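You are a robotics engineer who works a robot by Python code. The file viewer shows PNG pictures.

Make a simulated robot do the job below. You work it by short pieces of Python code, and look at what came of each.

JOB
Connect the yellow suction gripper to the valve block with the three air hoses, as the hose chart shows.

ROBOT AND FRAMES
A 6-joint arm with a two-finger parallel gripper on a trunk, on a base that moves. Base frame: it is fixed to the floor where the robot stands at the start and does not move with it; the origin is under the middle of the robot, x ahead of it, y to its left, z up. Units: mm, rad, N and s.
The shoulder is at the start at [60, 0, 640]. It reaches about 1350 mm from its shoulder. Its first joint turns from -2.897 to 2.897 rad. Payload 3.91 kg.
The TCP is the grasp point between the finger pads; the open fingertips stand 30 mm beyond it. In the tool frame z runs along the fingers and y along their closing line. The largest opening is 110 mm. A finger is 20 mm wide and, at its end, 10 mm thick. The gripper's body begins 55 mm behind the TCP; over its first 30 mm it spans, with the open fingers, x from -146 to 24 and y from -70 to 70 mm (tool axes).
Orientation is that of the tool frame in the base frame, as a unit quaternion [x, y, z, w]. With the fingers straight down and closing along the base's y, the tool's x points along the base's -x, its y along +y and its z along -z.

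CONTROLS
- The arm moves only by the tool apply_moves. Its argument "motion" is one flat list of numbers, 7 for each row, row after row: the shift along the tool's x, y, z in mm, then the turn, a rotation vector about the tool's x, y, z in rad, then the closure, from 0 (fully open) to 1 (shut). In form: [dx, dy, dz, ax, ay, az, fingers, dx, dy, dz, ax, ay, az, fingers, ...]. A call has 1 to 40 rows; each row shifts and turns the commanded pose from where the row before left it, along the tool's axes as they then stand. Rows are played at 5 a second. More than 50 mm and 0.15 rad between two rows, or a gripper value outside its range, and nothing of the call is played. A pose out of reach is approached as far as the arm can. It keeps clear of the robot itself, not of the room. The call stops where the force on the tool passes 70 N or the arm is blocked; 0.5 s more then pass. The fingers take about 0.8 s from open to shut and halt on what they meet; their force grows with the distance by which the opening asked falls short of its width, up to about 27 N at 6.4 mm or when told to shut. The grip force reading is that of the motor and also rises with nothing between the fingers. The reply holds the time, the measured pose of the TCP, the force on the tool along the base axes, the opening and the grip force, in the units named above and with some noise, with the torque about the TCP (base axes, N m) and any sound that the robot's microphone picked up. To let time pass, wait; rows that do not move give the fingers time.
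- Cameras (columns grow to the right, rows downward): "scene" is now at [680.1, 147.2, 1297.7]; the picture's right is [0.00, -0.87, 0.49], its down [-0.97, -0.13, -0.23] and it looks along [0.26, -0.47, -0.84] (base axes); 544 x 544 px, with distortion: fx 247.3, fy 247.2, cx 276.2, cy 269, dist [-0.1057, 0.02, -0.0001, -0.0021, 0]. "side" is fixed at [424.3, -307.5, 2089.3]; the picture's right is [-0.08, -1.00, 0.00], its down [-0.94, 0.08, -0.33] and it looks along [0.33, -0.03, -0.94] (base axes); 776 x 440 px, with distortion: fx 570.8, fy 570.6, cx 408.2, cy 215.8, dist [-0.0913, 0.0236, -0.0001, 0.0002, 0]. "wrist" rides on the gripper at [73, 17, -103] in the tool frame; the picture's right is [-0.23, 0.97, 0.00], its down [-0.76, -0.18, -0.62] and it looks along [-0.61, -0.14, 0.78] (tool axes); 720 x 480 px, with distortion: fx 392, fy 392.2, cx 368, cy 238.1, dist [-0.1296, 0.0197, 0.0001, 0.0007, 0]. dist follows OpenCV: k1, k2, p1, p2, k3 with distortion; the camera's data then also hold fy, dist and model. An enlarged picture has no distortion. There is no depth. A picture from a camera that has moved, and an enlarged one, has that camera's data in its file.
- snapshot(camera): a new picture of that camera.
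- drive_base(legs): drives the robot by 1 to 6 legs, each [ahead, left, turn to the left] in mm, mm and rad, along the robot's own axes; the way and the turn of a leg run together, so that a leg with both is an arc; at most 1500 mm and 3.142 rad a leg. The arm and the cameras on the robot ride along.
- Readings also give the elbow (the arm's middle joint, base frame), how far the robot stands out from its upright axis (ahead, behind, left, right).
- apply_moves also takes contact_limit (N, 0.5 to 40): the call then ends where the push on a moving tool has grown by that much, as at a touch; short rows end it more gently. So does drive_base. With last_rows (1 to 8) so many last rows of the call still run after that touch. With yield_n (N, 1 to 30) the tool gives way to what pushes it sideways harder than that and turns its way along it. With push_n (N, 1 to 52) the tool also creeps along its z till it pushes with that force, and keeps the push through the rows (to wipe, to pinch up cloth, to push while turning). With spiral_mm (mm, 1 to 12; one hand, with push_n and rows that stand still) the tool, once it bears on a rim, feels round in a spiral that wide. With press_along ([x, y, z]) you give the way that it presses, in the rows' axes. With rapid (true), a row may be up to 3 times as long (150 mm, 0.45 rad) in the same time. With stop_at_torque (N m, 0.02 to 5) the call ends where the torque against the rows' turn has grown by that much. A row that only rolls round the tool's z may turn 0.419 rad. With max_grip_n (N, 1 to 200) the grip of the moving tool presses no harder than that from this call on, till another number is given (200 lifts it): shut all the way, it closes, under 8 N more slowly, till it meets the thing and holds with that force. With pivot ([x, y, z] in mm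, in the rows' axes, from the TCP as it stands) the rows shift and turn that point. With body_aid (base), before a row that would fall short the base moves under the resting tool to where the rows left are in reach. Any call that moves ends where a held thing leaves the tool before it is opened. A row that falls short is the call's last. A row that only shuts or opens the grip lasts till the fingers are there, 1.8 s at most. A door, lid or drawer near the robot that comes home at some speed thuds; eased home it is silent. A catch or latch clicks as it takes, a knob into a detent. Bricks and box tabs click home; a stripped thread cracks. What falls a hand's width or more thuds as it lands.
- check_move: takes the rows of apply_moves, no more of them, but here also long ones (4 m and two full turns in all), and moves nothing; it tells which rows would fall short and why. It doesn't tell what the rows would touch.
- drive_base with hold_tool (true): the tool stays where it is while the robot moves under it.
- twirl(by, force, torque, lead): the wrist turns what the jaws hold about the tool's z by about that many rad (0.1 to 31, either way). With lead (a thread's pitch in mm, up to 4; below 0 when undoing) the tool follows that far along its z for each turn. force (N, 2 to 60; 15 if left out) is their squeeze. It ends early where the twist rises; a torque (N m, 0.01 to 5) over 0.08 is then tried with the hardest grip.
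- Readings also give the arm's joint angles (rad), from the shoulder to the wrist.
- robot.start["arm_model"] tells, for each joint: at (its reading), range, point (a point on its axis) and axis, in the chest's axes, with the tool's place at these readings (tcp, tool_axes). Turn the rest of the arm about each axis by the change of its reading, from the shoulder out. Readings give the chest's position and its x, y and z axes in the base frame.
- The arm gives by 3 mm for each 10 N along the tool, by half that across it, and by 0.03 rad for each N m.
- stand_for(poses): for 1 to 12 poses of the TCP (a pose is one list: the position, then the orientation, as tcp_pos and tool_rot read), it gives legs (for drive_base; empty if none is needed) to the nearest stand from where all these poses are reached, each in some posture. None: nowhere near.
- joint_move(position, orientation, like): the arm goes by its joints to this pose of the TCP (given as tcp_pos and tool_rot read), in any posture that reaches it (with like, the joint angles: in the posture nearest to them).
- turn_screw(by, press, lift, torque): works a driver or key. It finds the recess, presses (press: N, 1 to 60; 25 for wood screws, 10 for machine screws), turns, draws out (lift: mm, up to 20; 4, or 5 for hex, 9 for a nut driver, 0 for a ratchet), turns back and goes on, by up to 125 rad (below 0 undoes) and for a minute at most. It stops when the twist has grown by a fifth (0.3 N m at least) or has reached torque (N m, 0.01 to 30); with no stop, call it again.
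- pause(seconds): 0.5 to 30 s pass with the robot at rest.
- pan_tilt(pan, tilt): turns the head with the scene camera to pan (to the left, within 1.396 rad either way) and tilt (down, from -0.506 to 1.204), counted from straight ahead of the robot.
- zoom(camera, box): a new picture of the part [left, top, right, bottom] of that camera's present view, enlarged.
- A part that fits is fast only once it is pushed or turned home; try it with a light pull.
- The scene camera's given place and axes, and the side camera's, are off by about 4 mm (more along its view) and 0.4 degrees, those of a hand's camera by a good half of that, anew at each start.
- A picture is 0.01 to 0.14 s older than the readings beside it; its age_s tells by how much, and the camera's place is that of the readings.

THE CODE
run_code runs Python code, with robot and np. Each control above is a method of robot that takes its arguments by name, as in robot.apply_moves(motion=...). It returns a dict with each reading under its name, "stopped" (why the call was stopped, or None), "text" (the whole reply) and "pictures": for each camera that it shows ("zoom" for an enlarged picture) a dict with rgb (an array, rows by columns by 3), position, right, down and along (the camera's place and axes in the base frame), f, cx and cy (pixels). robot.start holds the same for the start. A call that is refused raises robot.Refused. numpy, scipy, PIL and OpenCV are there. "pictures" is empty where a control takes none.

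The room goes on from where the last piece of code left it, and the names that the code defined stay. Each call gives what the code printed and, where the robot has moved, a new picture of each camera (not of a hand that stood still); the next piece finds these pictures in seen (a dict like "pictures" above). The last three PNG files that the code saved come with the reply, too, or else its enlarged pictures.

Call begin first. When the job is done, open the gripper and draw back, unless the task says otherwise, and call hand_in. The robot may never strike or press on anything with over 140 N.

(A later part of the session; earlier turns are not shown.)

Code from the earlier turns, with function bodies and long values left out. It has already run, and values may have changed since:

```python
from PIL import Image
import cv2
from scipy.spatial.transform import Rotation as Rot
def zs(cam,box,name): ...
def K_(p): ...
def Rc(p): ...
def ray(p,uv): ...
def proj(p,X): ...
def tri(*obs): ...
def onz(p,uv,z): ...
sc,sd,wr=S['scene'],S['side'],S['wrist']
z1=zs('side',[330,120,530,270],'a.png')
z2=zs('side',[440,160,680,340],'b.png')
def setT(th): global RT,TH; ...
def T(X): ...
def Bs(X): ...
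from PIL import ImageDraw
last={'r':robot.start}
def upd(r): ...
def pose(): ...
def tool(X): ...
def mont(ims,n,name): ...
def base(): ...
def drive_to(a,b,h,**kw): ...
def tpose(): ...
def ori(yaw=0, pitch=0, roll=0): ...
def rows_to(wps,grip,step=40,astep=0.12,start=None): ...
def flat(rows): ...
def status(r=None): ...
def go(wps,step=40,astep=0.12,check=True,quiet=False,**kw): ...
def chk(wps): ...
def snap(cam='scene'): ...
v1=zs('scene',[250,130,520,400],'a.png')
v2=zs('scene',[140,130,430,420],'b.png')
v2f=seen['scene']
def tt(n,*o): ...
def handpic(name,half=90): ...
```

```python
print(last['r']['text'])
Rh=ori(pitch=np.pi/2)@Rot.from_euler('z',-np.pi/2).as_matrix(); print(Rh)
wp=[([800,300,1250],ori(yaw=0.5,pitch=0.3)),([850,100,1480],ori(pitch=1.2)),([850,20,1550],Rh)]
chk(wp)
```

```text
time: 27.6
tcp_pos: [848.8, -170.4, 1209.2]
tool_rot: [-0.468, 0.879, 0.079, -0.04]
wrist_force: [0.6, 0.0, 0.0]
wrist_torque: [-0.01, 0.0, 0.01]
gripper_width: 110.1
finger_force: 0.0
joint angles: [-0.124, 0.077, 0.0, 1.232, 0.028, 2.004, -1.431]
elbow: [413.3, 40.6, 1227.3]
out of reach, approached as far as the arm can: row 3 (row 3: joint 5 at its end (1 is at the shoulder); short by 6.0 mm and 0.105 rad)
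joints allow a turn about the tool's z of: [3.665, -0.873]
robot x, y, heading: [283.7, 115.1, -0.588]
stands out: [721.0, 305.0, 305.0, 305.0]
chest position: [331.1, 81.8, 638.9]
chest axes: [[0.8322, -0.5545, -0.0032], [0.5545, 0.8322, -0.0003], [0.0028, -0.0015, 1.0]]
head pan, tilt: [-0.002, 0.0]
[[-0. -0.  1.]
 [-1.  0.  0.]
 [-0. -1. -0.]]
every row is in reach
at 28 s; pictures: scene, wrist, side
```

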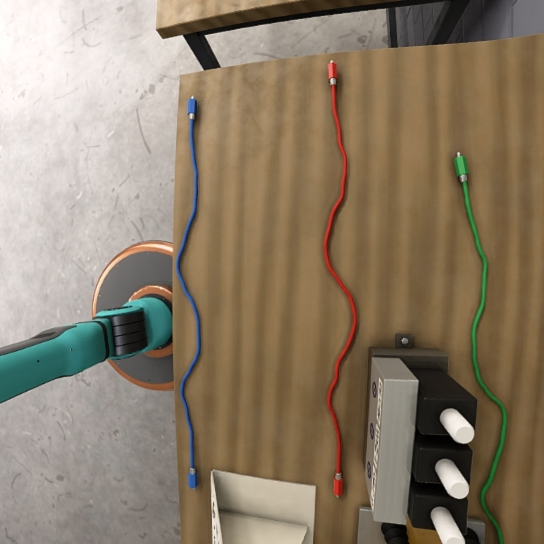

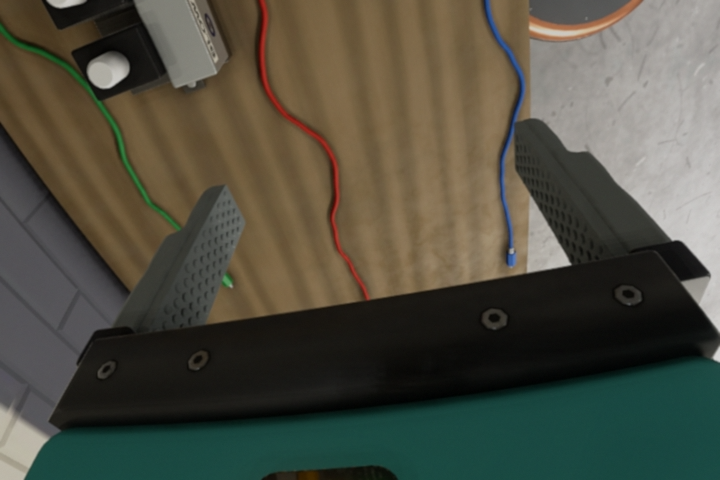

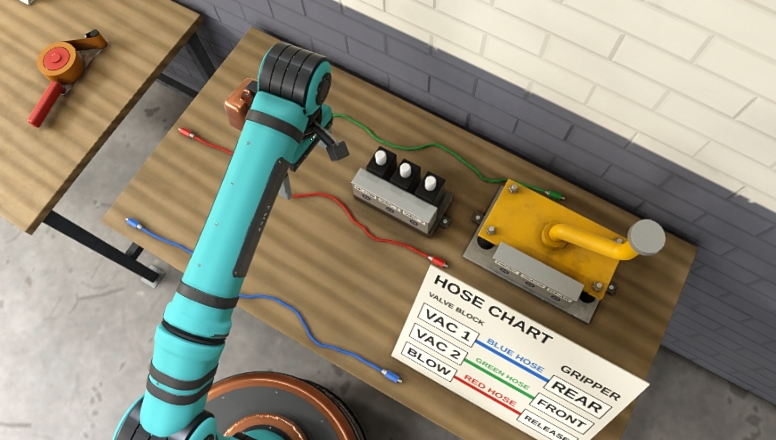

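```python
def status(r=None):
    r=r or last['r']; p,R=tpose()
    std=('time','tcp_pos','tool_rot','wrist_force','wrist_torque','gripper_width','finger_force','joint angles','elbow','robot x','stands out','chest','head pan','joints allow')
    ex=[l for l in r['text'].split('\n') if not l.startswith(std)]
    print('t',r['time'],'p',p.round(1),'z',R[:,2].round(3),'x',R[:,0].round(3),'F',T(r['wrist_force']).round(1),'w',r['gripper_width'],r['finger_force'],'J',np.round(r['joint angles'],2),'|',' ; '.join(ex))
go(wp)
def gridpic(name,y=0):
    p,R=pose(); c=proj(sd,p+R@[0,0,-110]); h=150
    z=robot.zoom(camera='side',box=[int(max(0,c[0]-h*1.3)),int(max(0,c[1]-h)),int(min(776,c[0]+h*1.3)),int(min(440,c[1]+h))])['pictures']['zoom']
    im=Image.fromarray(z['rgb']).resize((z['rgb'].shape[1]*2,z['rgb'].shape[0]*2),Image.LANCZOS);d=ImageDraw.Draw(im)
    for x in range(-140,121,20):
        for zz in range(-260,41,20):
            u,v=proj(z,p+R@[x,y,zz])*2+0.5; c='red' if x%100==0 or zz%100==0 else 'yellow'
            d.ellipse([u-2,v-2,u+2,v+2],fill=c)
            if x%100==0 and zz%100==0: d.text((u+3,v+3),f'{x},{zz}',fill='white')
    im.save(name)
upd(robot.pan_tilt(pan=0,tilt=0.4))
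gridpic('a.png',0)
upd(robot.pan_tilt(pan=0,tilt=0));upd(robot.pan_tilt(pan=-1.39,tilt=0));upd(robot.pan_tilt(pan=-1.39,tilt=0.5))
gridpic('b.png',-50)
```

```text
t 35.3 p [ 852.9   19.2 1550.1] z [ 1.     0.003 -0.003] x [ 0.003 -1.    -0.003] F [-0.4 -0.   0.6] w 110.1 0.2 J [ 0.51 -0.03  0.    1.06  0.83  0.72 -2.26] |
at 41 s; pictures: scene, wrist, side, a.png, b.png
```

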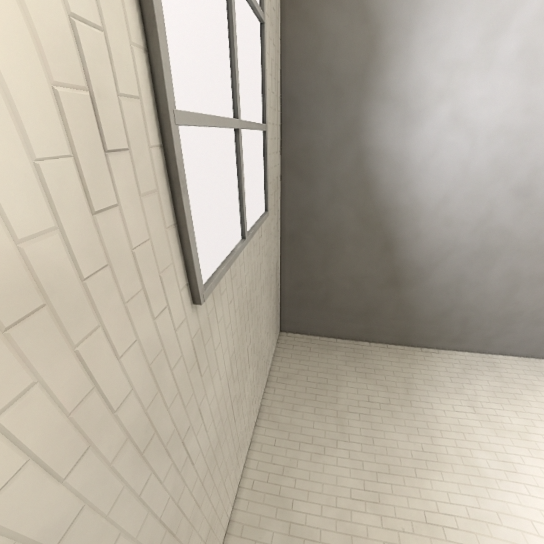

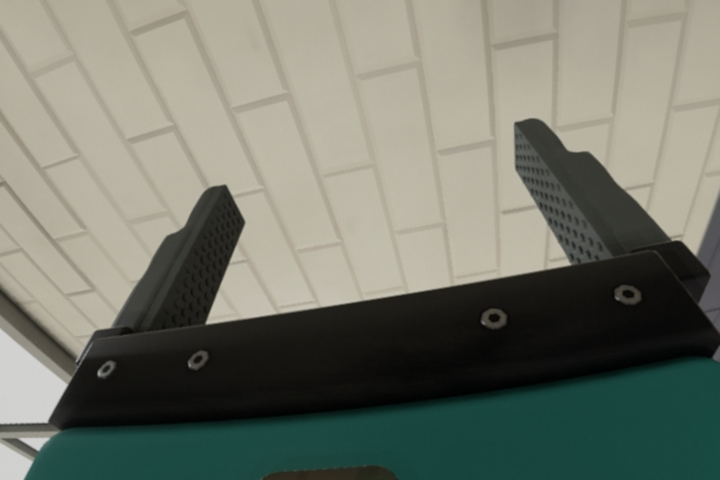

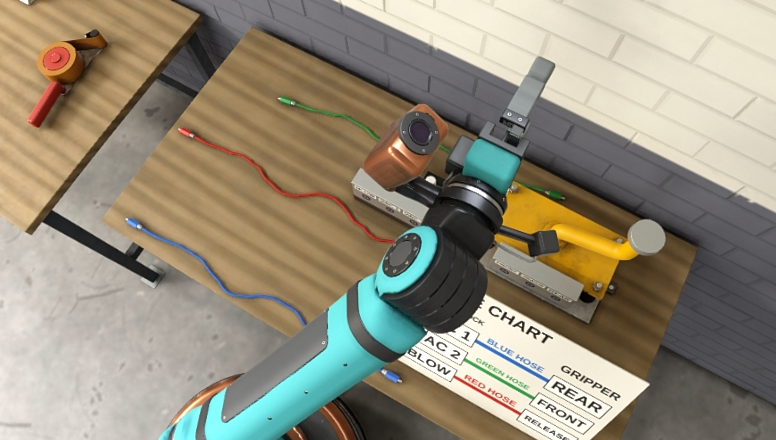

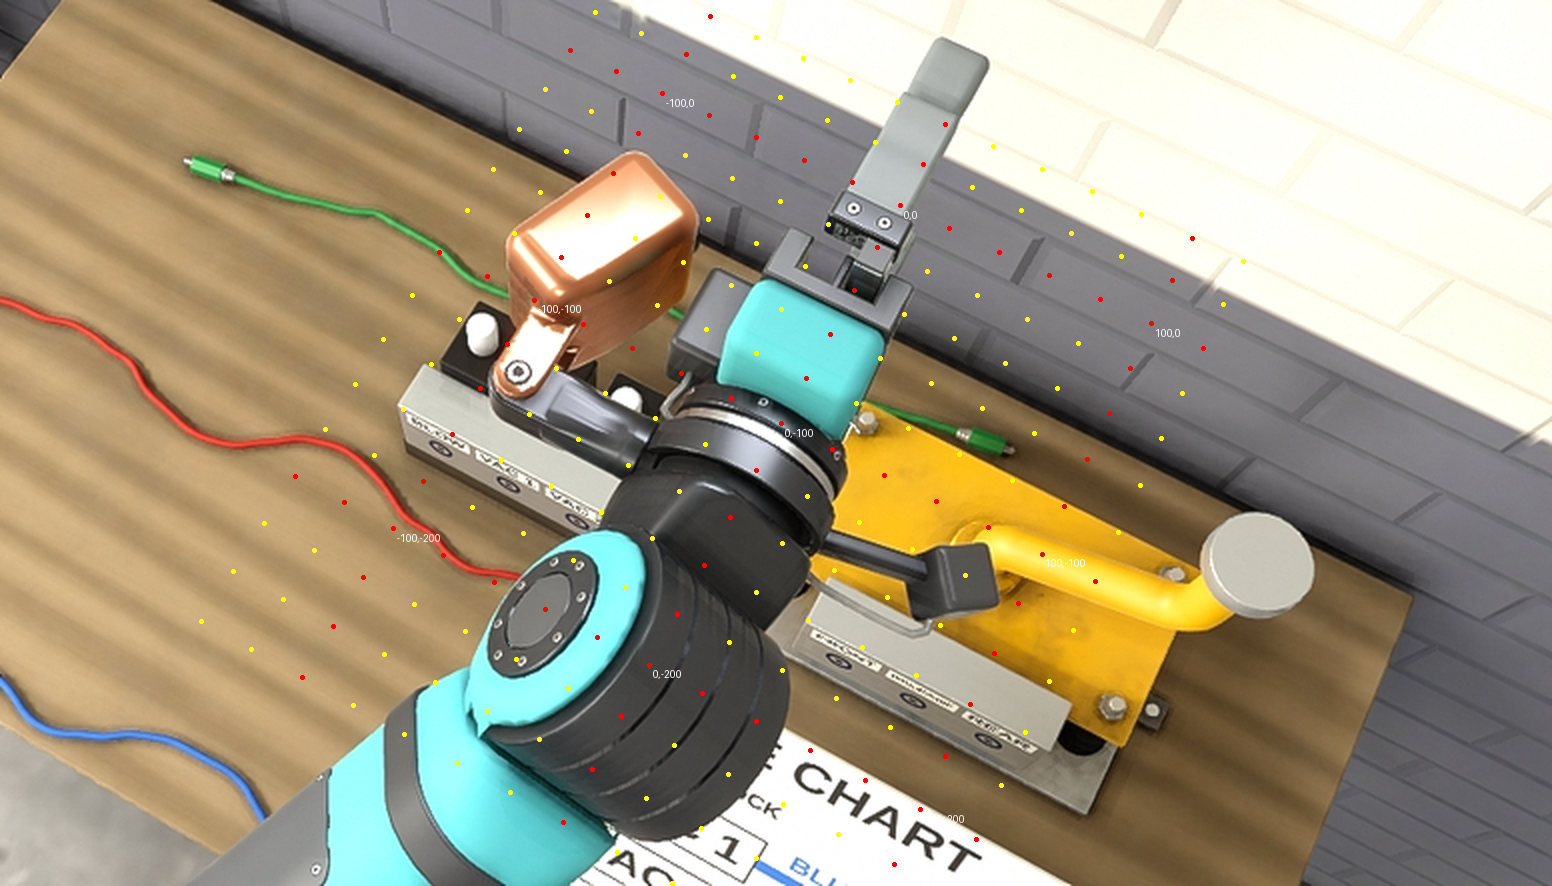

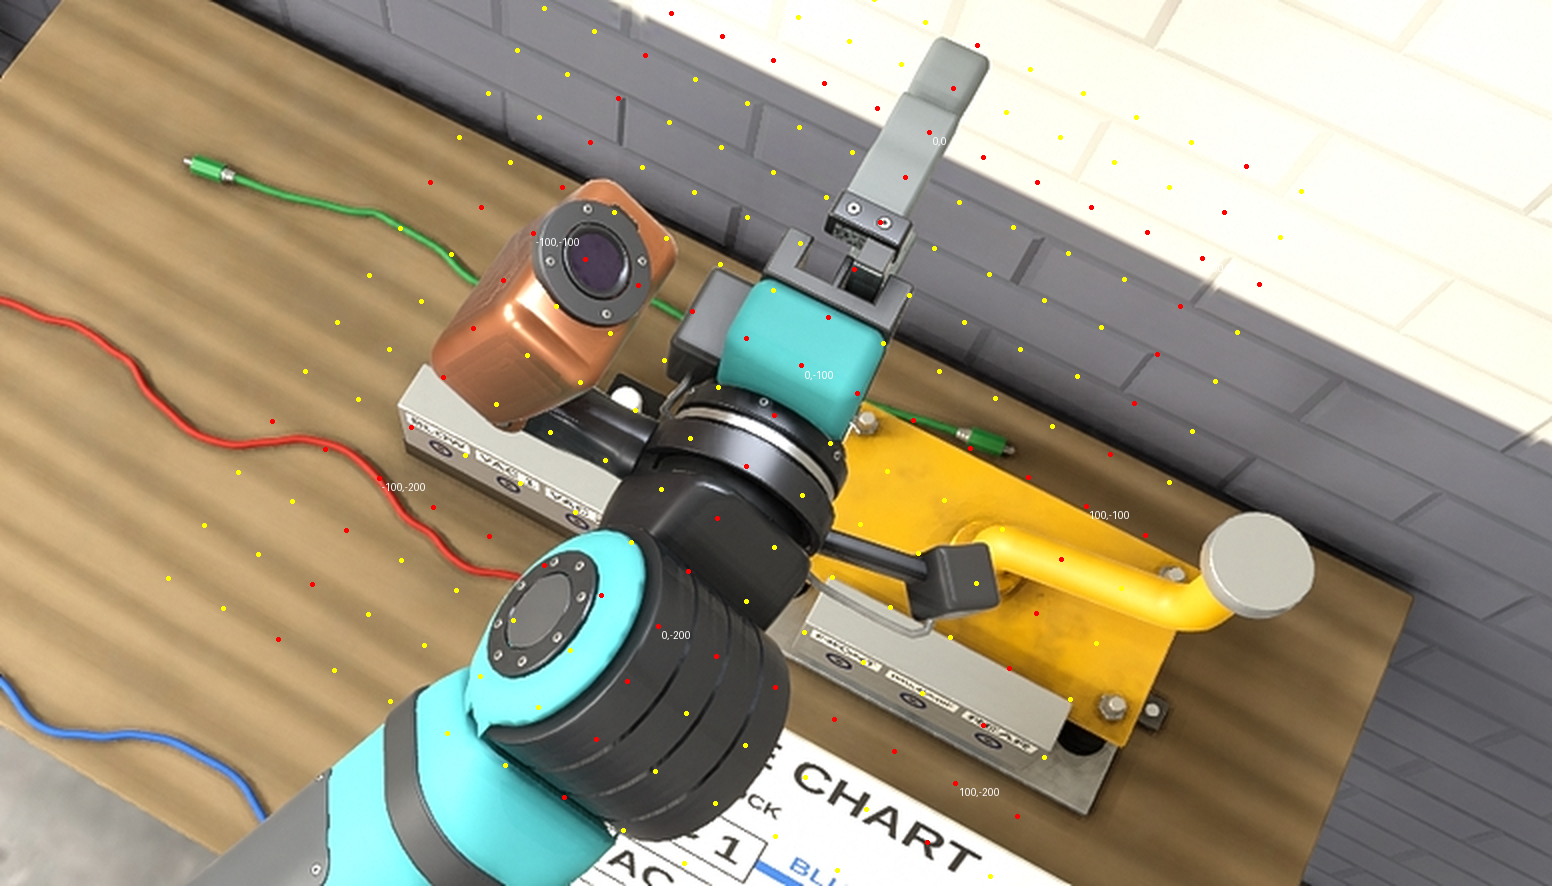

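```python
upd(robot.pan_tilt(pan=-1.39,tilt=0));upd(robot.pan_tilt(pan=0,tilt=0));upd(robot.pan_tilt(pan=0,tilt=0.4))
go([([850,100,1480],ori(pitch=1.2)),([760,230,1250],ori(pitch=0.6)),([760,223,1020],ori(pitch=0.7))])
def zat(cam,Xt,half,name=None):
    p=snap(cam); u,v=proj(p,Bs(Xt)); H,W=p['rgb'].shape[:2]
    hw=half*W/H
    box=[int(np.clip(u-hw,0,W-2*hw)),int(np.clip(v-half,0,H-2*half))]; box+= [int(box[0]+2*hw),int(box[1]+2*half)]
    r=robot.zoom(camera=cam,box=box); z=r['pictures']['zoom']
    z['tcp'],z['R']=pose(); z['cam']=cam; z['head']=last['r']['head pan, tilt']
    if name: Image.fromarray(z['rgb']).save(name)
    return z
PORT={'BLOW':np.array([879,281,913.]),'VAC1':np.array([879,221,913.]),'VAC2':np.array([879,161,913.]),'FRONT':np.array([880,-58,912.]),'RELEASE':np.array([880,-118,912.]),'REAR':np.array([880,-178,912.])}
za=zat('wrist',PORT['VAC1'],45,'a.png'); zb=zat('scene',PORT['VAC1'],50,'b.png')
```

```text
t 52.3 p [ 758.1  221.4 1019.4] z [ 0.641 -0.009 -0.768] x [-0.768  0.002 -0.641] F [-0.4 -0.6  0. ] w 110.1 0.0 J [ 0.08 -0.33  0.    2.06  0.06  0.72 -0.1 ] |
at 52 s; pictures: scene, wrist, side, a.png, b.png
```

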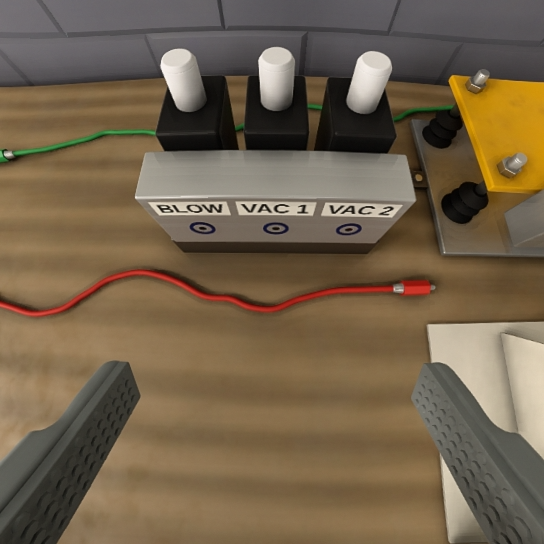

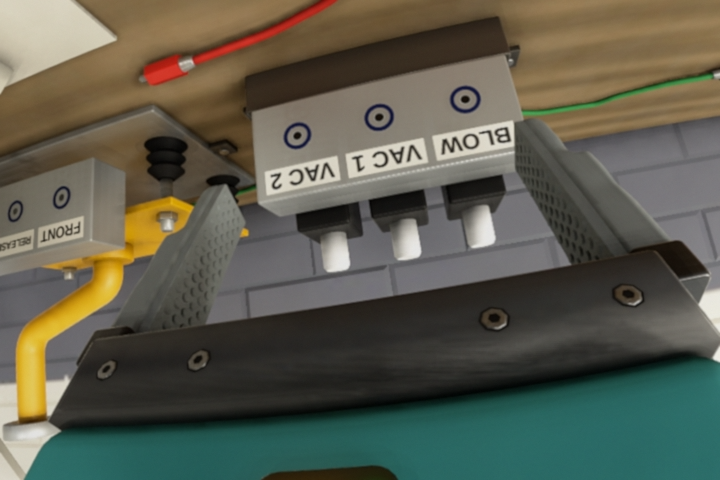

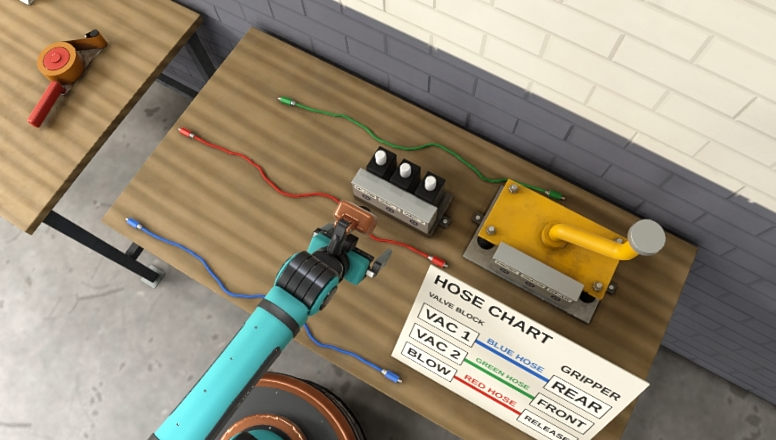

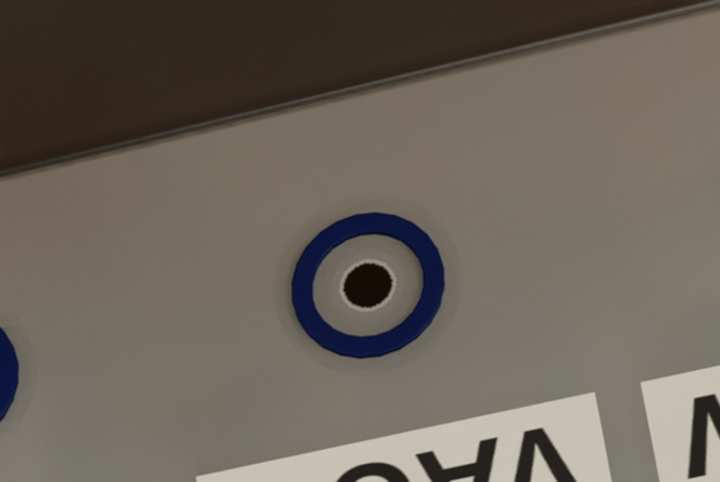

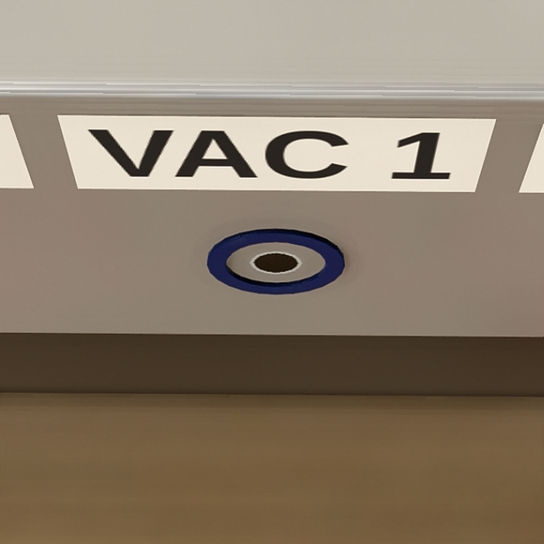

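```python
from scipy import ndimage as ndi
def rect(z,C,e1,e2,half=20,s=10):
    g=(np.arange(-half*s,half*s+1))/s
    U,V=np.meshgrid(g,g); X=np.array(C,float)+U[...,None]*np.array(e1,float)+V[...,None]*np.array(e2,float)
    Y=(Bs(X.reshape(-1,3))-z['position'])@Rc(z)
    if 'dist' in z: uv=proj(z,Bs(X.reshape(-1,3)))
    else: uv=Y[:,:2]/Y[:,2:]*z['f']+[z['cx'],z['cy']]
    uv=uv.reshape(len(g),len(g),2).astype(np.float32)
    return cv2.remap(z['rgb'],uv[...,0],uv[...,1],cv2.INTER_LINEAR),X
def findport(z,C):
    im,X=rect(z,C,[0,-1,0],[0,0,-1],half=22,s=8); f=im.astype(float)+4
    m=(f[...,2]/(f[...,0]+f[...,1])*2>1.45)
    m=ndi.binary_opening(m,iterations=1); lab,n=ndi.label(ndi.binary_fill_holes(m))
    if n==0: return None
    k=np.argmax(ndi.sum(lab>0,lab,range(1,n+1)))+1; mm=lab==k
    area=mm.sum()/64
    if not 270<area<460: return None
    cy,cx=ndi.center_of_mass(mm); yy,xx=np.mgrid[:im.shape[0],:im.shape[1]]
    rr=np.hypot(yy-cy,xx-cx)/8; g=f.mean(2)
    lo=np.percentile(g[rr<2],30); hi=np.median(g[(rr>4.5)&(rr<5.7)])
    h=(g<(lo+hi)/2)&(rr<5.2); lab,n=ndi.label(h)
    if n==0: return None
    k=np.argmax(ndi.sum(h,lab,range(1,n+1)))+1; h=ndi.binary_fill_holes(lab==k)
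    P=X[h].mean(0); 
    return proj(z,Bs(P)),P,2*np.sqrt(h.sum()/64/np.pi),2*np.sqrt(area/np.pi)
OBS=[]
def observe(names,cams=('wrist','scene'),pr=True):
    upd(robot.pause(seconds=0.5))
    for cam in cams:
        p=snap(cam)
        for n in names:
            u,v=proj(p,Bs(PORT[n])); H,W=p['rgb'].shape[:2]
            Y=(Bs(PORT[n])-p['position'])@Rc(p)
            if not(15<u<W-15 and 15<v<H-15) or Y[2]<0.5*np.linalg.norm(Y): continue
            z=zat(cam,PORT[n],max(42,int(p['f']*26/Y[2]))); o=findport(z,PORT[n])
            if o is None: continue
            z2={k:v for k,v in z.items() if k!='rgb'}
            OBS.append((n,z2,o[0]))
            if pr: print(cam,n,o[1].round(1),round(o[2],1),round(o[3],1))
VB=['BLOW','VAC1','VAC2']
observe(VB)
for p,R in [([790,221,960],ori(pitch=0.8)),([780,330,980],ori(yaw=-0.5,pitch=0.6)),([830,221,1040],ori(pitch=0.2)),([800,190,1030],ori(yaw=0.35,pitch=0.4,roll=0.3))]:
    go([(p,R)]); observe(VB)
```

```text
wrist BLOW [879.  280.3 918. ] 6.3 20.5
wrist VAC1 [879.  221.3 918.1] 6.2 20.6
wrist VAC2 [879.  162.1 918.1] 6.2 20.6
scene BLOW [879.  278.5 919.1] 6.0 20.2
scene VAC1 [879.  221.  917.9] 6.1 20.5
scene VAC2 [879.  162.7 916.6] 6.2 20.7
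t 53.8 p [791.8 220.6 962.3] z [ 0.72   0.002 -0.694] x [-0.694 -0.006 -0.72 ] F [ 0.1 -0.2  0.4] w 110.1 0.1 J [ 0.08 -0.28  0.    2.15  0.12  0.47 -0.17] | 
wrist BLOW [879.  279.4 915.9] 6.3 20.3
wrist VAC1 [879.  220.7 916. ] 6.3 20.4
wrist VAC2 [879.  161.9 916. ] 6.3 20.4
scene BLOW [879.  277.6 918.7] 5.9 19.8
scene VAC1 [879.  221.2 917.5] 6.1 20.2
scene VAC2 [879.  163.6 916.3] 6.1 20.6
t 55.8 p [779.4 329.6 977.7] z [ 0.498 -0.27  -0.824] x [-0.723  0.395 -0.567] F [ 0.6 -0.3 -0.7] w 110.1 0.1 J [-0.29 -0.21  0.    2.01 -0.52  0.95  1.01] | 
wrist BLOW [879.  286.3 917.8] 6.2 20.4
wrist VAC1 [879.  227.9 917.8] 6.2 20.3
wrist VAC2 [879.  169.4 917.8] 6.3 20.3
scene BLOW [879.  282.6 917.3] 6.1 20.4
scene VAC1 [879.  224.3 916.2] 6.2 20.7
t 58.0 p [ 829.4  219.8 1040. ] z [ 0.195  0.001 -0.981] x [-0.981  0.    -0.195] F [-0.5 -0.3 -0.7] w 110.1 0.1 J [ 0.06 -0.06  0.    1.7   0.01  1.31 -0.06] | 
wrist BLOW [879. 281. 920.] 6.1 20.5
wrist VAC1 [879.  222.7 919.9] 6.1 20.6
wrist VAC2 [879.  164.2 919.8] 6.1 20.6
t 59.9 p [ 799.9  191.7 1031.5] z [ 0.463 -0.125 -0.877] x [-0.826 -0.421 -0.376] F [ 0.5 -0.2  1. ] w 110.1 0.0 J [ 0.08 -0.2   0.    1.89 -0.11  0.96 -0.45] | 
wrist VAC1 [879.  219.5 918.2] 6.2 20.5
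wrist VAC2 [879.  160.9 918.1] 6.2 20.5
at 60 s; pictures: scene, wrist, side, 139_zoom.png, 141_zoom.png, 143_zoom.png
```

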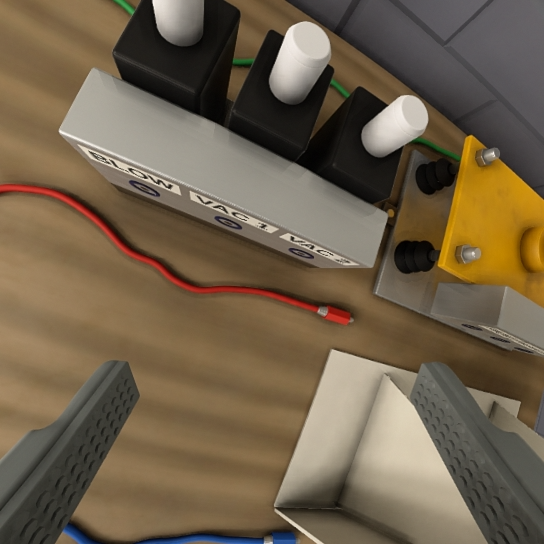

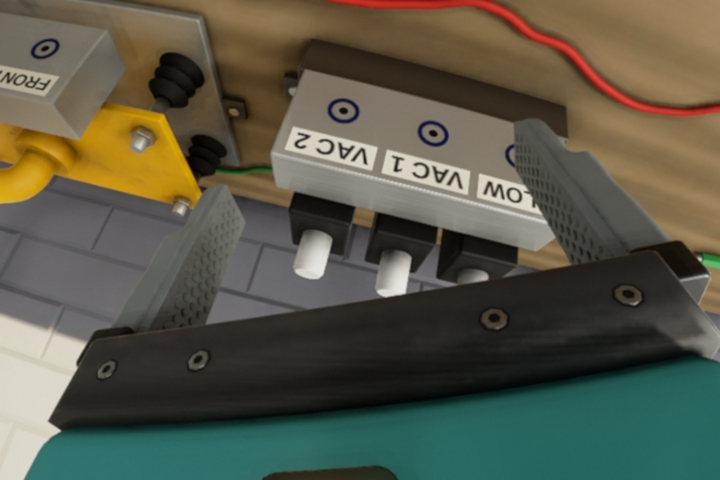

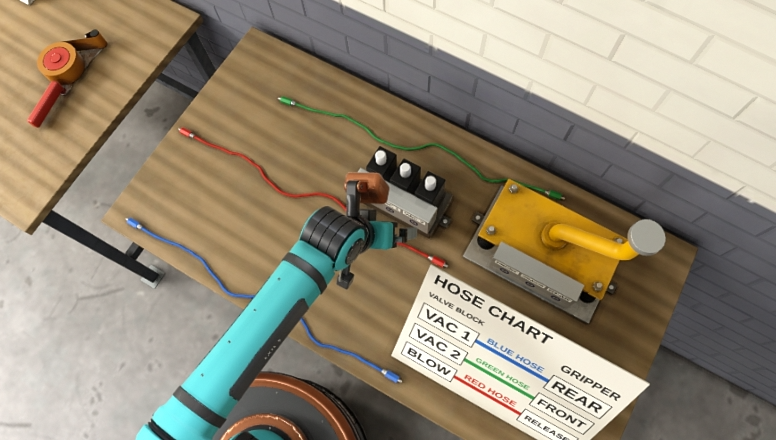

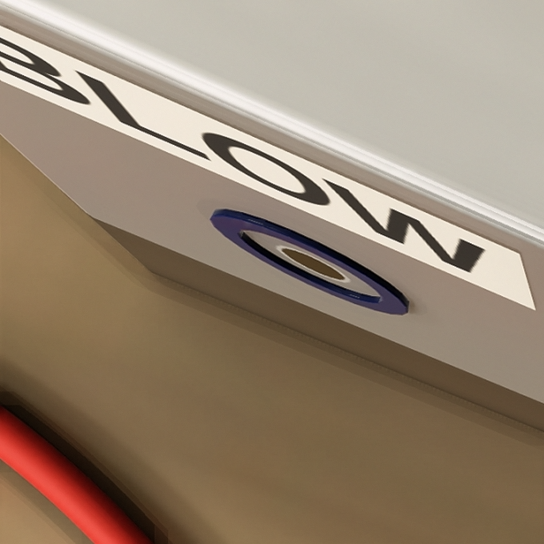

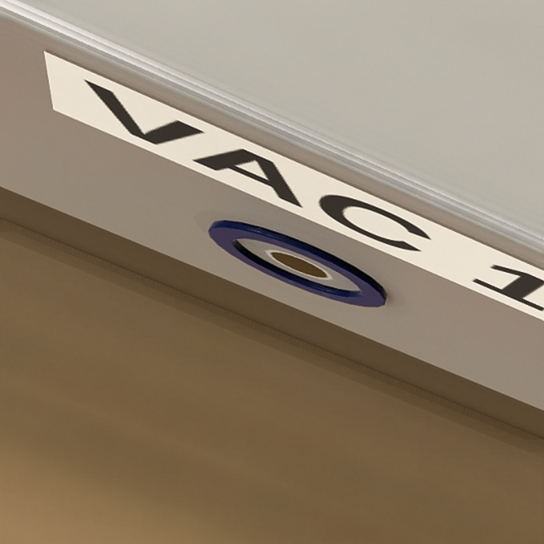

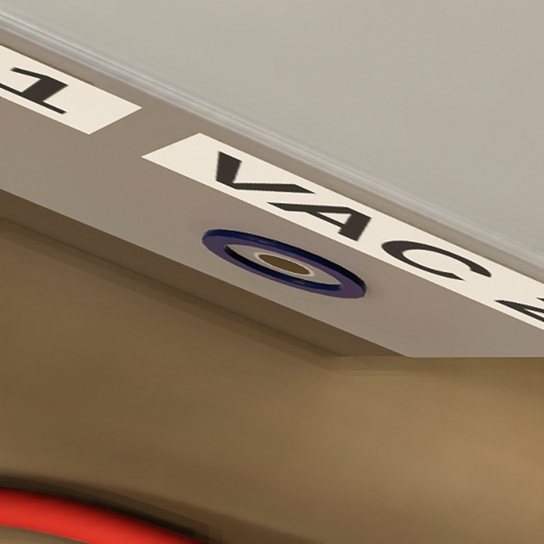

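```python
from scipy.optimize import least_squares
CAL={'wrist':np.zeros(6),'scene':np.zeros(6)}
def corr(z,c=None,cam=None):
    c=CAL[cam or z['cam']] if c is None else c
    R=Rc(z); q=dict(z); q['position']=np.array(z['position'])+R@c[:3]; R2=R@Rot.from_rotvec(c[3:]).as_matrix()
    q['right'],q['down'],q['along']=R2.T; return q
def bundle(obs,fixcal=False):
    names=sorted({o[0] for o in obs})
    def res(x):
        cal={'wrist':x[:6],'scene':x[6:12]}; P={n:x[12+3*i:15+3*i] for i,n in enumerate(names)}; r=[]
        for n,z,uv in obs:
            q=corr(z,cal[z['cam']]); o,v=ray(q,uv); d=Bs(P[n])-o; r+=list((d-v*(d@v))/0.4)
        if fixcal: r+=list((x[:6]-CAL['wrist'])*1e4)+list((x[6:12]-CAL['scene'])*1e4)
        else: r+=list(x[:3]/2)+list(x[3:6]/0.004)+list(x[6:9]/3.5)+list(x[9:12]/0.007)
        return np.array(r)
    x0=np.concatenate([CAL['wrist'],CAL['scene']]+[PORT[n] for n in names])
    s=least_squares(res,x0,x_scale=[1,1,1,.003,.003,.003]*2+[1]*3*len(names))
    r=res(s.x)[:-12].reshape(-1,3)*0.4
    print('rms',np.sqrt((r**2).sum(1).mean()).round(2),np.linalg.norm(r,axis=1).round(1))
    print(s.x[:6],s.x[6:12])
    out={n:s.x[12+3*i:15+3*i] for i,n in enumerate(names)}
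    for n in out: print(n,out[n].round(1))
    return s.x,out
x,out=bundle(OBS)
for n,z,uv in OBS[::3]:
    print(z['cam'],((z['position']-z['tcp'])@z['R']).round(1),(z['along']@z['R']).round(3))
```

```text
rms 0.68 [0.5 0.6 1.  0.2 0.2 0.4 0.8 1.  1.1 0.3 0.4 0.4 1.1 0.7 0.3 0.7 0.5 0.8 1.  1.  0.2 0.2]
[ 0.257  2.86  -2.37   0.001 -0.007  0.002] [ 0.494 -3.982 -5.474 -0.005  0.004 -0.007]
BLOW [883.9 280.2 916.8]
VAC1 [883.6 219.8 916.9]
VAC2 [883.5 159.2 916.6]
wrist [  72.    16.  -103.2] [-0.609 -0.139  0.781]
scene [-73.1   0.2 -35.7] [0.385 0.002 0.923]
wrist [  74.5   16.  -101.5] [-0.606 -0.14   0.783]
scene [-70.9   0.7 -35.2] [0.388 0.002 0.922]
wrist [  73.5   19.2 -103. ] [-0.607 -0.144  0.781]
scene [-71.9   0.7 -36.8] [ 0.388 -0.003  0.922]
wrist [  72.8   19.1 -102.3] [-0.606 -0.144  0.782]
wrist [  73.    15.4 -101.6] [-0.606 -0.14   0.783]
at 60 s; pictures: none, as the robot has not moved
```

```python
for i in range(5):
    r=robot.snapshot(camera='wrist'); p=r['pictures']['wrist']
    print([k for k in r if k not in('pictures',)] if i==0 else '',r.get('tcp_pos'),r.get('tool_rot'),p['position'],p['along'])
for i in range(5):
    r=upd(robot.pause(seconds=0.5)); print(r['time'],r['tcp_pos'],r['tool_rot'],r['robot x, y, heading'],r['chest position'],r['joint angles'])
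```

```text
['stopped', 'text', 'taken'] None None [ 675.7 -227.5 1088.6] [ 0.77 -0.48 -0.42]
 None None [ 675.7 -227.5 1088.6] [ 0.77 -0.48 -0.42]
 None None [ 675.7 -227.5 1088.6] [ 0.77 -0.48 -0.42]
 None None [ 675.7 -227.5 1088.6] [ 0.77 -0.48 -0.42]
 None None [ 675.7 -227.5 1088.6] [ 0.77 -0.48 -0.42]
60.9 [771.0, -286.6, 1031.2] [0.09, 0.965, -0.17, 0.178] [283.7, 115.1, -0.588] [332.1, 81.6, 639.1] [0.079, -0.201, 0.0, 1.887, -0.108, 0.965, -0.443]
61.4 [771.0, -286.6, 1031.2] [0.091, 0.965, -0.17, 0.178] [283.7, 115.1, -0.588] [332.1, 81.6, 639.1] [0.079, -0.201, 0.0, 1.887, -0.108, 0.965, -0.443]
61.9 [771.0, -286.7, 1031.2] [0.09, 0.965, -0.17, 0.178] [283.7, 115.1, -0.588] [332.1, 81.6, 639.1] [0.079, -0.201, 0.0, 1.887, -0.108, 0.965, -0.443]
62.4 [771.0, -286.6, 1031.2] [0.09, 0.965, -0.17, 0.178] [283.7, 115.1, -0.588] [332.1, 81.6, 639.1] [0.079, -0.201, 0.0, 1.887, -0.108, 0.965, -0.443]
62.9 [771.0, -286.7, 1031.2] [0.09, 0.965, -0.17, 0.178] [283.7, 115.1, -0.588] [332.1, 81.6, 639.1] [0.079, -0.201, 0.0, 1.887, -0.108, 0.965, -0.443]
at 63 s; pictures: scene, wrist, side
```

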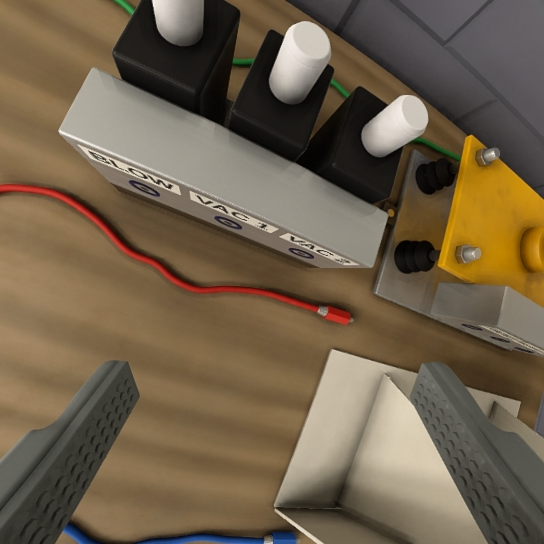

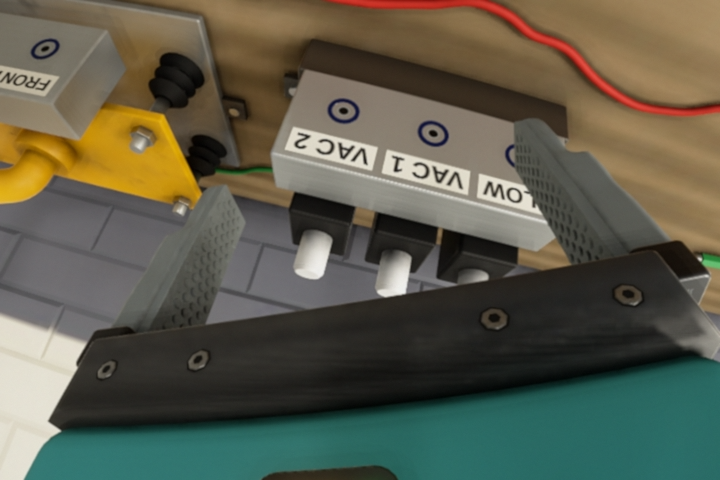

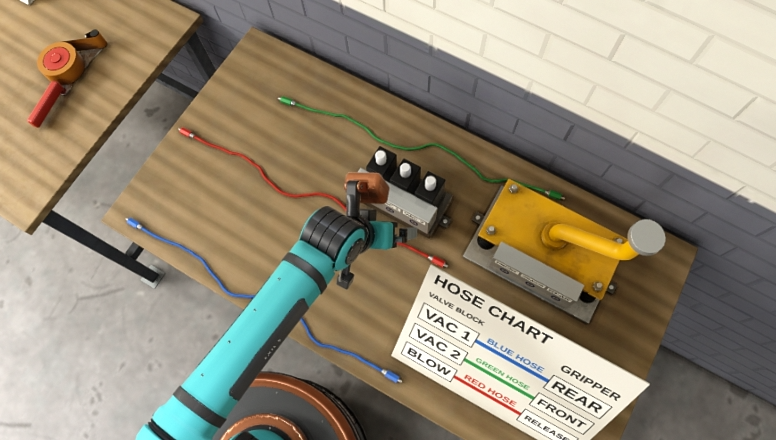

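```python
def mount(z): return (z['position']-z['tcp'])@z['R'], z['R'].T@Rc(z)
MN={}
for cam in('wrist','scene'):
    ms=[mount(z) for n,z,uv in OBS if z['cam']==cam]
    MN[cam]=(np.mean([m[0] for m in ms],0),Rot.from_matrix([m[1] for m in ms]).mean().as_matrix())
    print(cam,MN[cam][0]); 
    for m in ms[::3]: print((m[0]-MN[cam][0]).round(1),Rot.from_matrix(m[1]@MN[cam][1].T).as_rotvec()*1000)
def fromtcp(z):
    q=dict(z);t,R=MN[z['cam']]; q['position']=z['tcp']+z['R']@t; q['right'],q['down'],q['along']=(z['R']@R).T; return q
x2,out2=bundle([(n,fromtcp(z),uv) for n,z,uv in OBS])
```

```text
wrist [  73.192   17.251 -102.369]
[-1.2 -1.2 -0.8] [-1.857 -1.65  -1.806]
[ 1.3 -1.3  0.9] [-2.354  0.939  0.103]
[ 0.4  1.9 -0.6] [ 3.315 -0.427 -0.397]
[-0.4  1.8  0.1] [1.813 0.454 2.488]
[-0.2 -1.9  0.8] [-1.375  1.025 -0.583]
scene [-71.944   0.485 -35.76 ]
[-1.1 -0.3  0.1] [-1.586 -2.192 -0.796]
[1.1 0.2 0.6] [-1.019  1.547  0.782]
[ 0.1  0.2 -1. ] [3.907 0.967 0.02 ]
rms 0.64 [0.6 0.8 1.  0.3 0.4 0.5 1.1 1.  0.8 0.5 0.4 0.5 0.6 0.5 0.6 0.3 0.2 0.7 0.5 0.3 0.6 0.7]
[ 0.163 -2.314 -0.226 -0.015 -0.004  0.004] [ 0.045  0.868 -3.037  0.022  0.001 -0.   ]
BLOW [883.7 280.4 916.4]
VAC1 [883.  220.8 916.7]
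VAC2 [882.2 161.2 917. ]
at 63 s; pictures: none, as the robot has not moved
```

```python
for n in VB: PORT[n]=(out[n]+out2[n])/2
for n in ['FRONT','RELEASE','REAR']: PORT[n]=PORT[n]+[3,0,4]
go([([760,230,1100],ori(pitch=0.3)),([700,230,1270],ori(pitch=0.1)),([560,-350,1290],ori(yaw=-1.3,pitch=0.5))])
upd(robot.pan_tilt(pan=0,tilt=0))
fl=snap('scene')
im=Image.fromarray(fl['rgb']).resize((1088,1088));d=ImageDraw.Draw(im)
for c in [(170,-800),(500,-800),(830,-780)]:
    pts=[tuple(2*proj(fl,Bs([c[0]+305*np.cos(t),c[1]+305*np.sin(t),0]))) for t in np.linspace(0,6.283,40)]
    d.line(pts,fill='lime')
im.save('a.png')
```

```text
t 68.7 p [ 562.6 -351.2 1290.7] z [ 0.129 -0.464 -0.876] x [-0.242  0.842 -0.482] F [0.  0.1 0.1] w 110.1 0.0 J [ 1.03  0.09  0.    1.1  -0.13  1.46  0.25] |
at 70 s; pictures: scene, wrist, side, a.png
```

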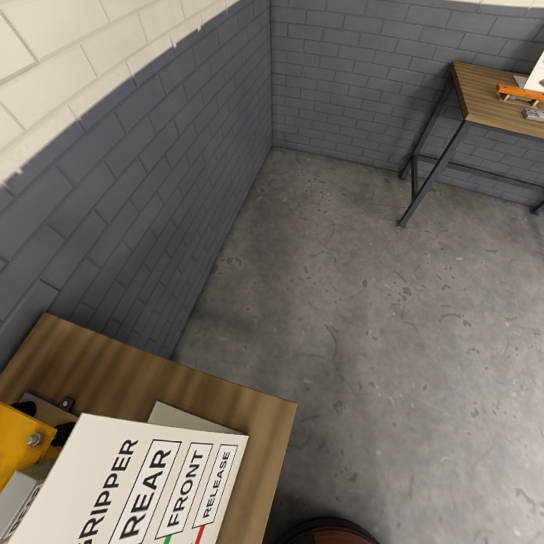

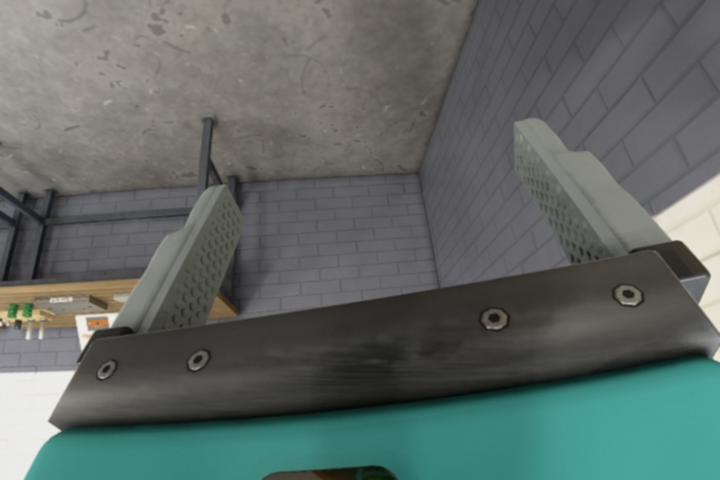

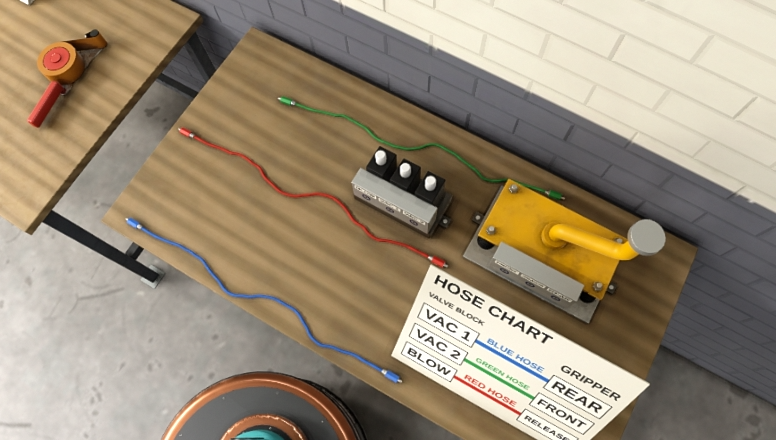

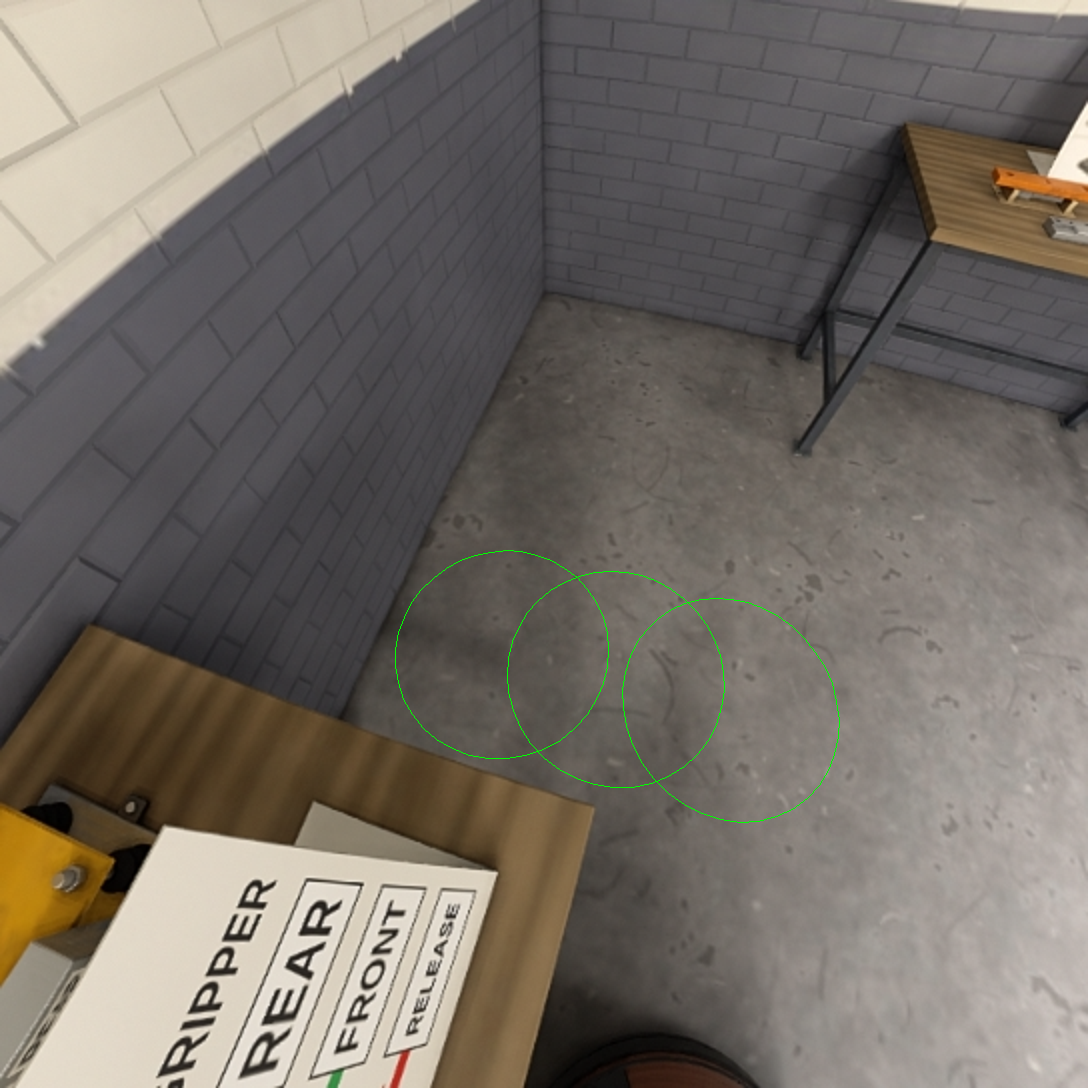

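```python
go([([690,250,1280],ori(pitch=0.1))])
drive_to(170,-800,0)
drive_to(170,-800,np.pi/2)
drive_to(815,-790,np.pi/2)
status()
```

```text
t 74.3 p [ 693.3  250.2 1279.6] z [ 0.103 -0.002 -0.995] x [-0.995  0.004 -0.103] F [-0.6  0.1  0.7] w 110.1 0.0 J [ 0.01 -0.16  0.    1.33  0.    1.86 -0.  ] | 
drive None [ 171.096 -804.167   -0.004]
drive None [ 158.332 -793.222    1.57 ]
drive None [ 819.946 -790.518    1.575]
t 88.2 p [ 822.2 -265.3 1279.8] z [ 0.     0.102 -0.995] x [-0.004 -0.995 -0.102] F [-0.7  0.3  0. ] w 110.1 0.0 J [ 0.01 -0.16  0.    1.33  0.    1.86 -0.  ] |
at 88 s; pictures: scene, wrist, side
```

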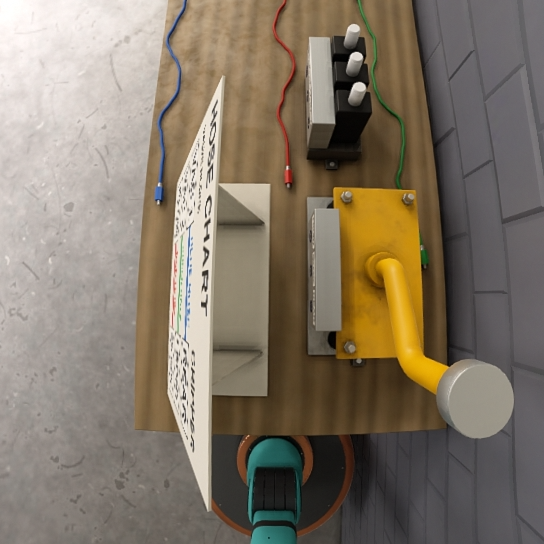

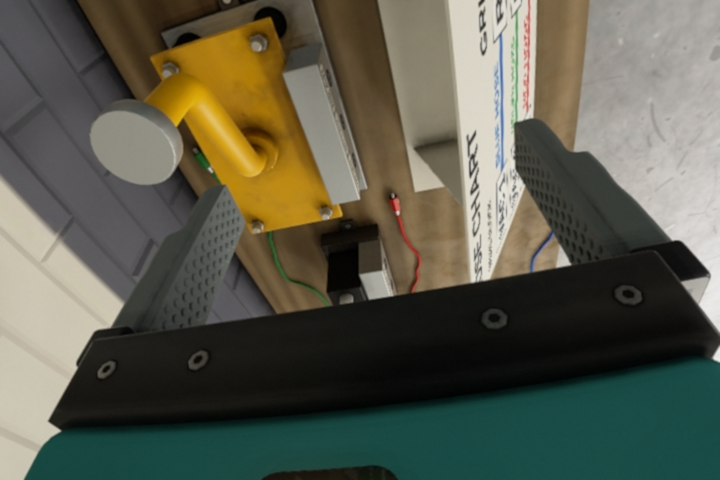

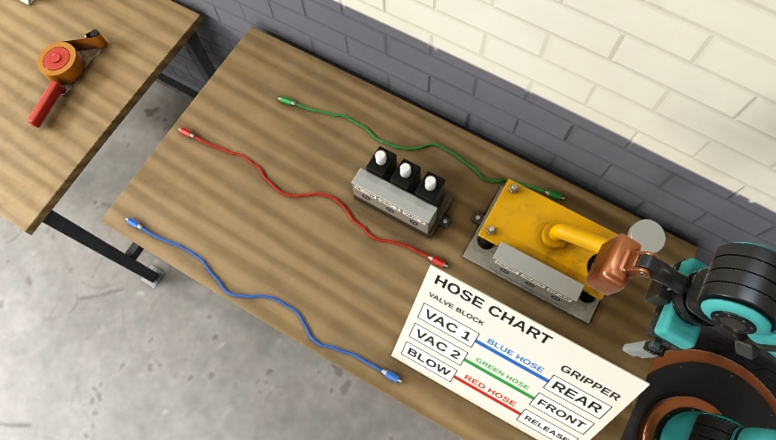

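```python
v3=seen['scene']; v3w=seen['wrist']
tt('chart TL',(v2f,(89,334)),(v3,(223,76)),(v1,(314,441)))
tt('chart TR',(v2f,(523,338)),(v3,(211,511)))
tt('flange',(v2f,(436,85)),(v3,(480,401)),(v3w,(132,144)))
tt('bend2',(v2f,(380,143)),(v3,(411,359)),(v3w,(194,88)))
tt('bend1',(v2f,(285,157)),(v3,(389,268)),(v3w,(252,161)))
tt('red tip',(v2,(106,243)),(v3,(290,188)),(v3w,(393,193)))
tt('manif TR front',(v2,(373,200)),(v3,(314,330)))
ZT=848.
BOX={'manif':([883,-211,870],[922,-25,958]),'plate':([922,-262,860],[1075,28,926]),'vb':([883,128,847],[921,312,967]),'sol':([918,136,847],[968,304,986]),'vbbase':([880,120,847],[1000,320,872])}
CAP={'pipe1':([997,-118,925],[997,-118,965],17),'pipe2':([997,-118,965],[995,-247,1022],17),'pipe3':([995,-247,1022],[992,-246,1140],17),'flange':([992,-246,1135],[992,-246,1136],36),
 'boltL':([943,5,920],[943,5,938],10),'boltR':([943,-241,920],[943,-241,938],10)}
for i,b in enumerate([160,220,280]): CAP['sil%d'%i]=([943,b,985],[943,b,1016],11)
CH=np.array([[615,70,849],[610,-352,849],[763,-352,1113],[768,68,1113.]])
def overlay(p,name,s=2):
    im=Image.fromarray(p['rgb']).resize((p['rgb'].shape[1]*s,p['rgb'].shape[0]*s));d=ImageDraw.Draw(im)
    def ln(A,B,c):
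        X=Bs(np.linspace(A,B,12)); Y=(X-p['position'])@Rc(p)
        if (Y[:,2]<0.45*np.linalg.norm(Y,axis=1)).any(): return
        d.line([tuple(u) for u in (proj(p,X)+.5)*s],fill=c)
    for lo,hi in BOX.values():
        for i in range(3):
            for j in range(4):
                A=np.array(lo,float);o=[k for k in range(3) if k!=i]
                if j&1:A[o[0]]=hi[o[0]]
                if j&2:A[o[1]]=hi[o[1]]
                B=A.copy();B[i]=hi[i];ln(A,B,'cyan')
    for A,B,r in CAP.values(): ln(np.array(A,float),np.array(B,float),'red')
    for i in range(4): ln(CH[i],CH[(i+1)%4],'magenta')
    im.save(name)
overlay(v3,'a.png');overlay(v2f,'b.png');overlay(v3w,'c.png')
```

```text
chart TL [ 767.1   66.4 1110.8] [0.8 0.7 0.7]
chart TR [ 766.2 -342.1 1122.8] [0.7 0.7]
flange [ 995.  -251.7 1131.7] [2.  0.7 2.6]
bend2 [ 991.  -242.8 1023.4] [1.8 1.2 2.1]
bend1 [ 995.  -121.6  966.4] [1.9 2.3 0.5]
red tip [846.9  49.5 865.8] [0.8 3.1 2.6]
manif TR front [ 877.4 -209.8  973.3] [1.7 1.7]
at 88 s; pictures: a.png, b.png, c.png
```

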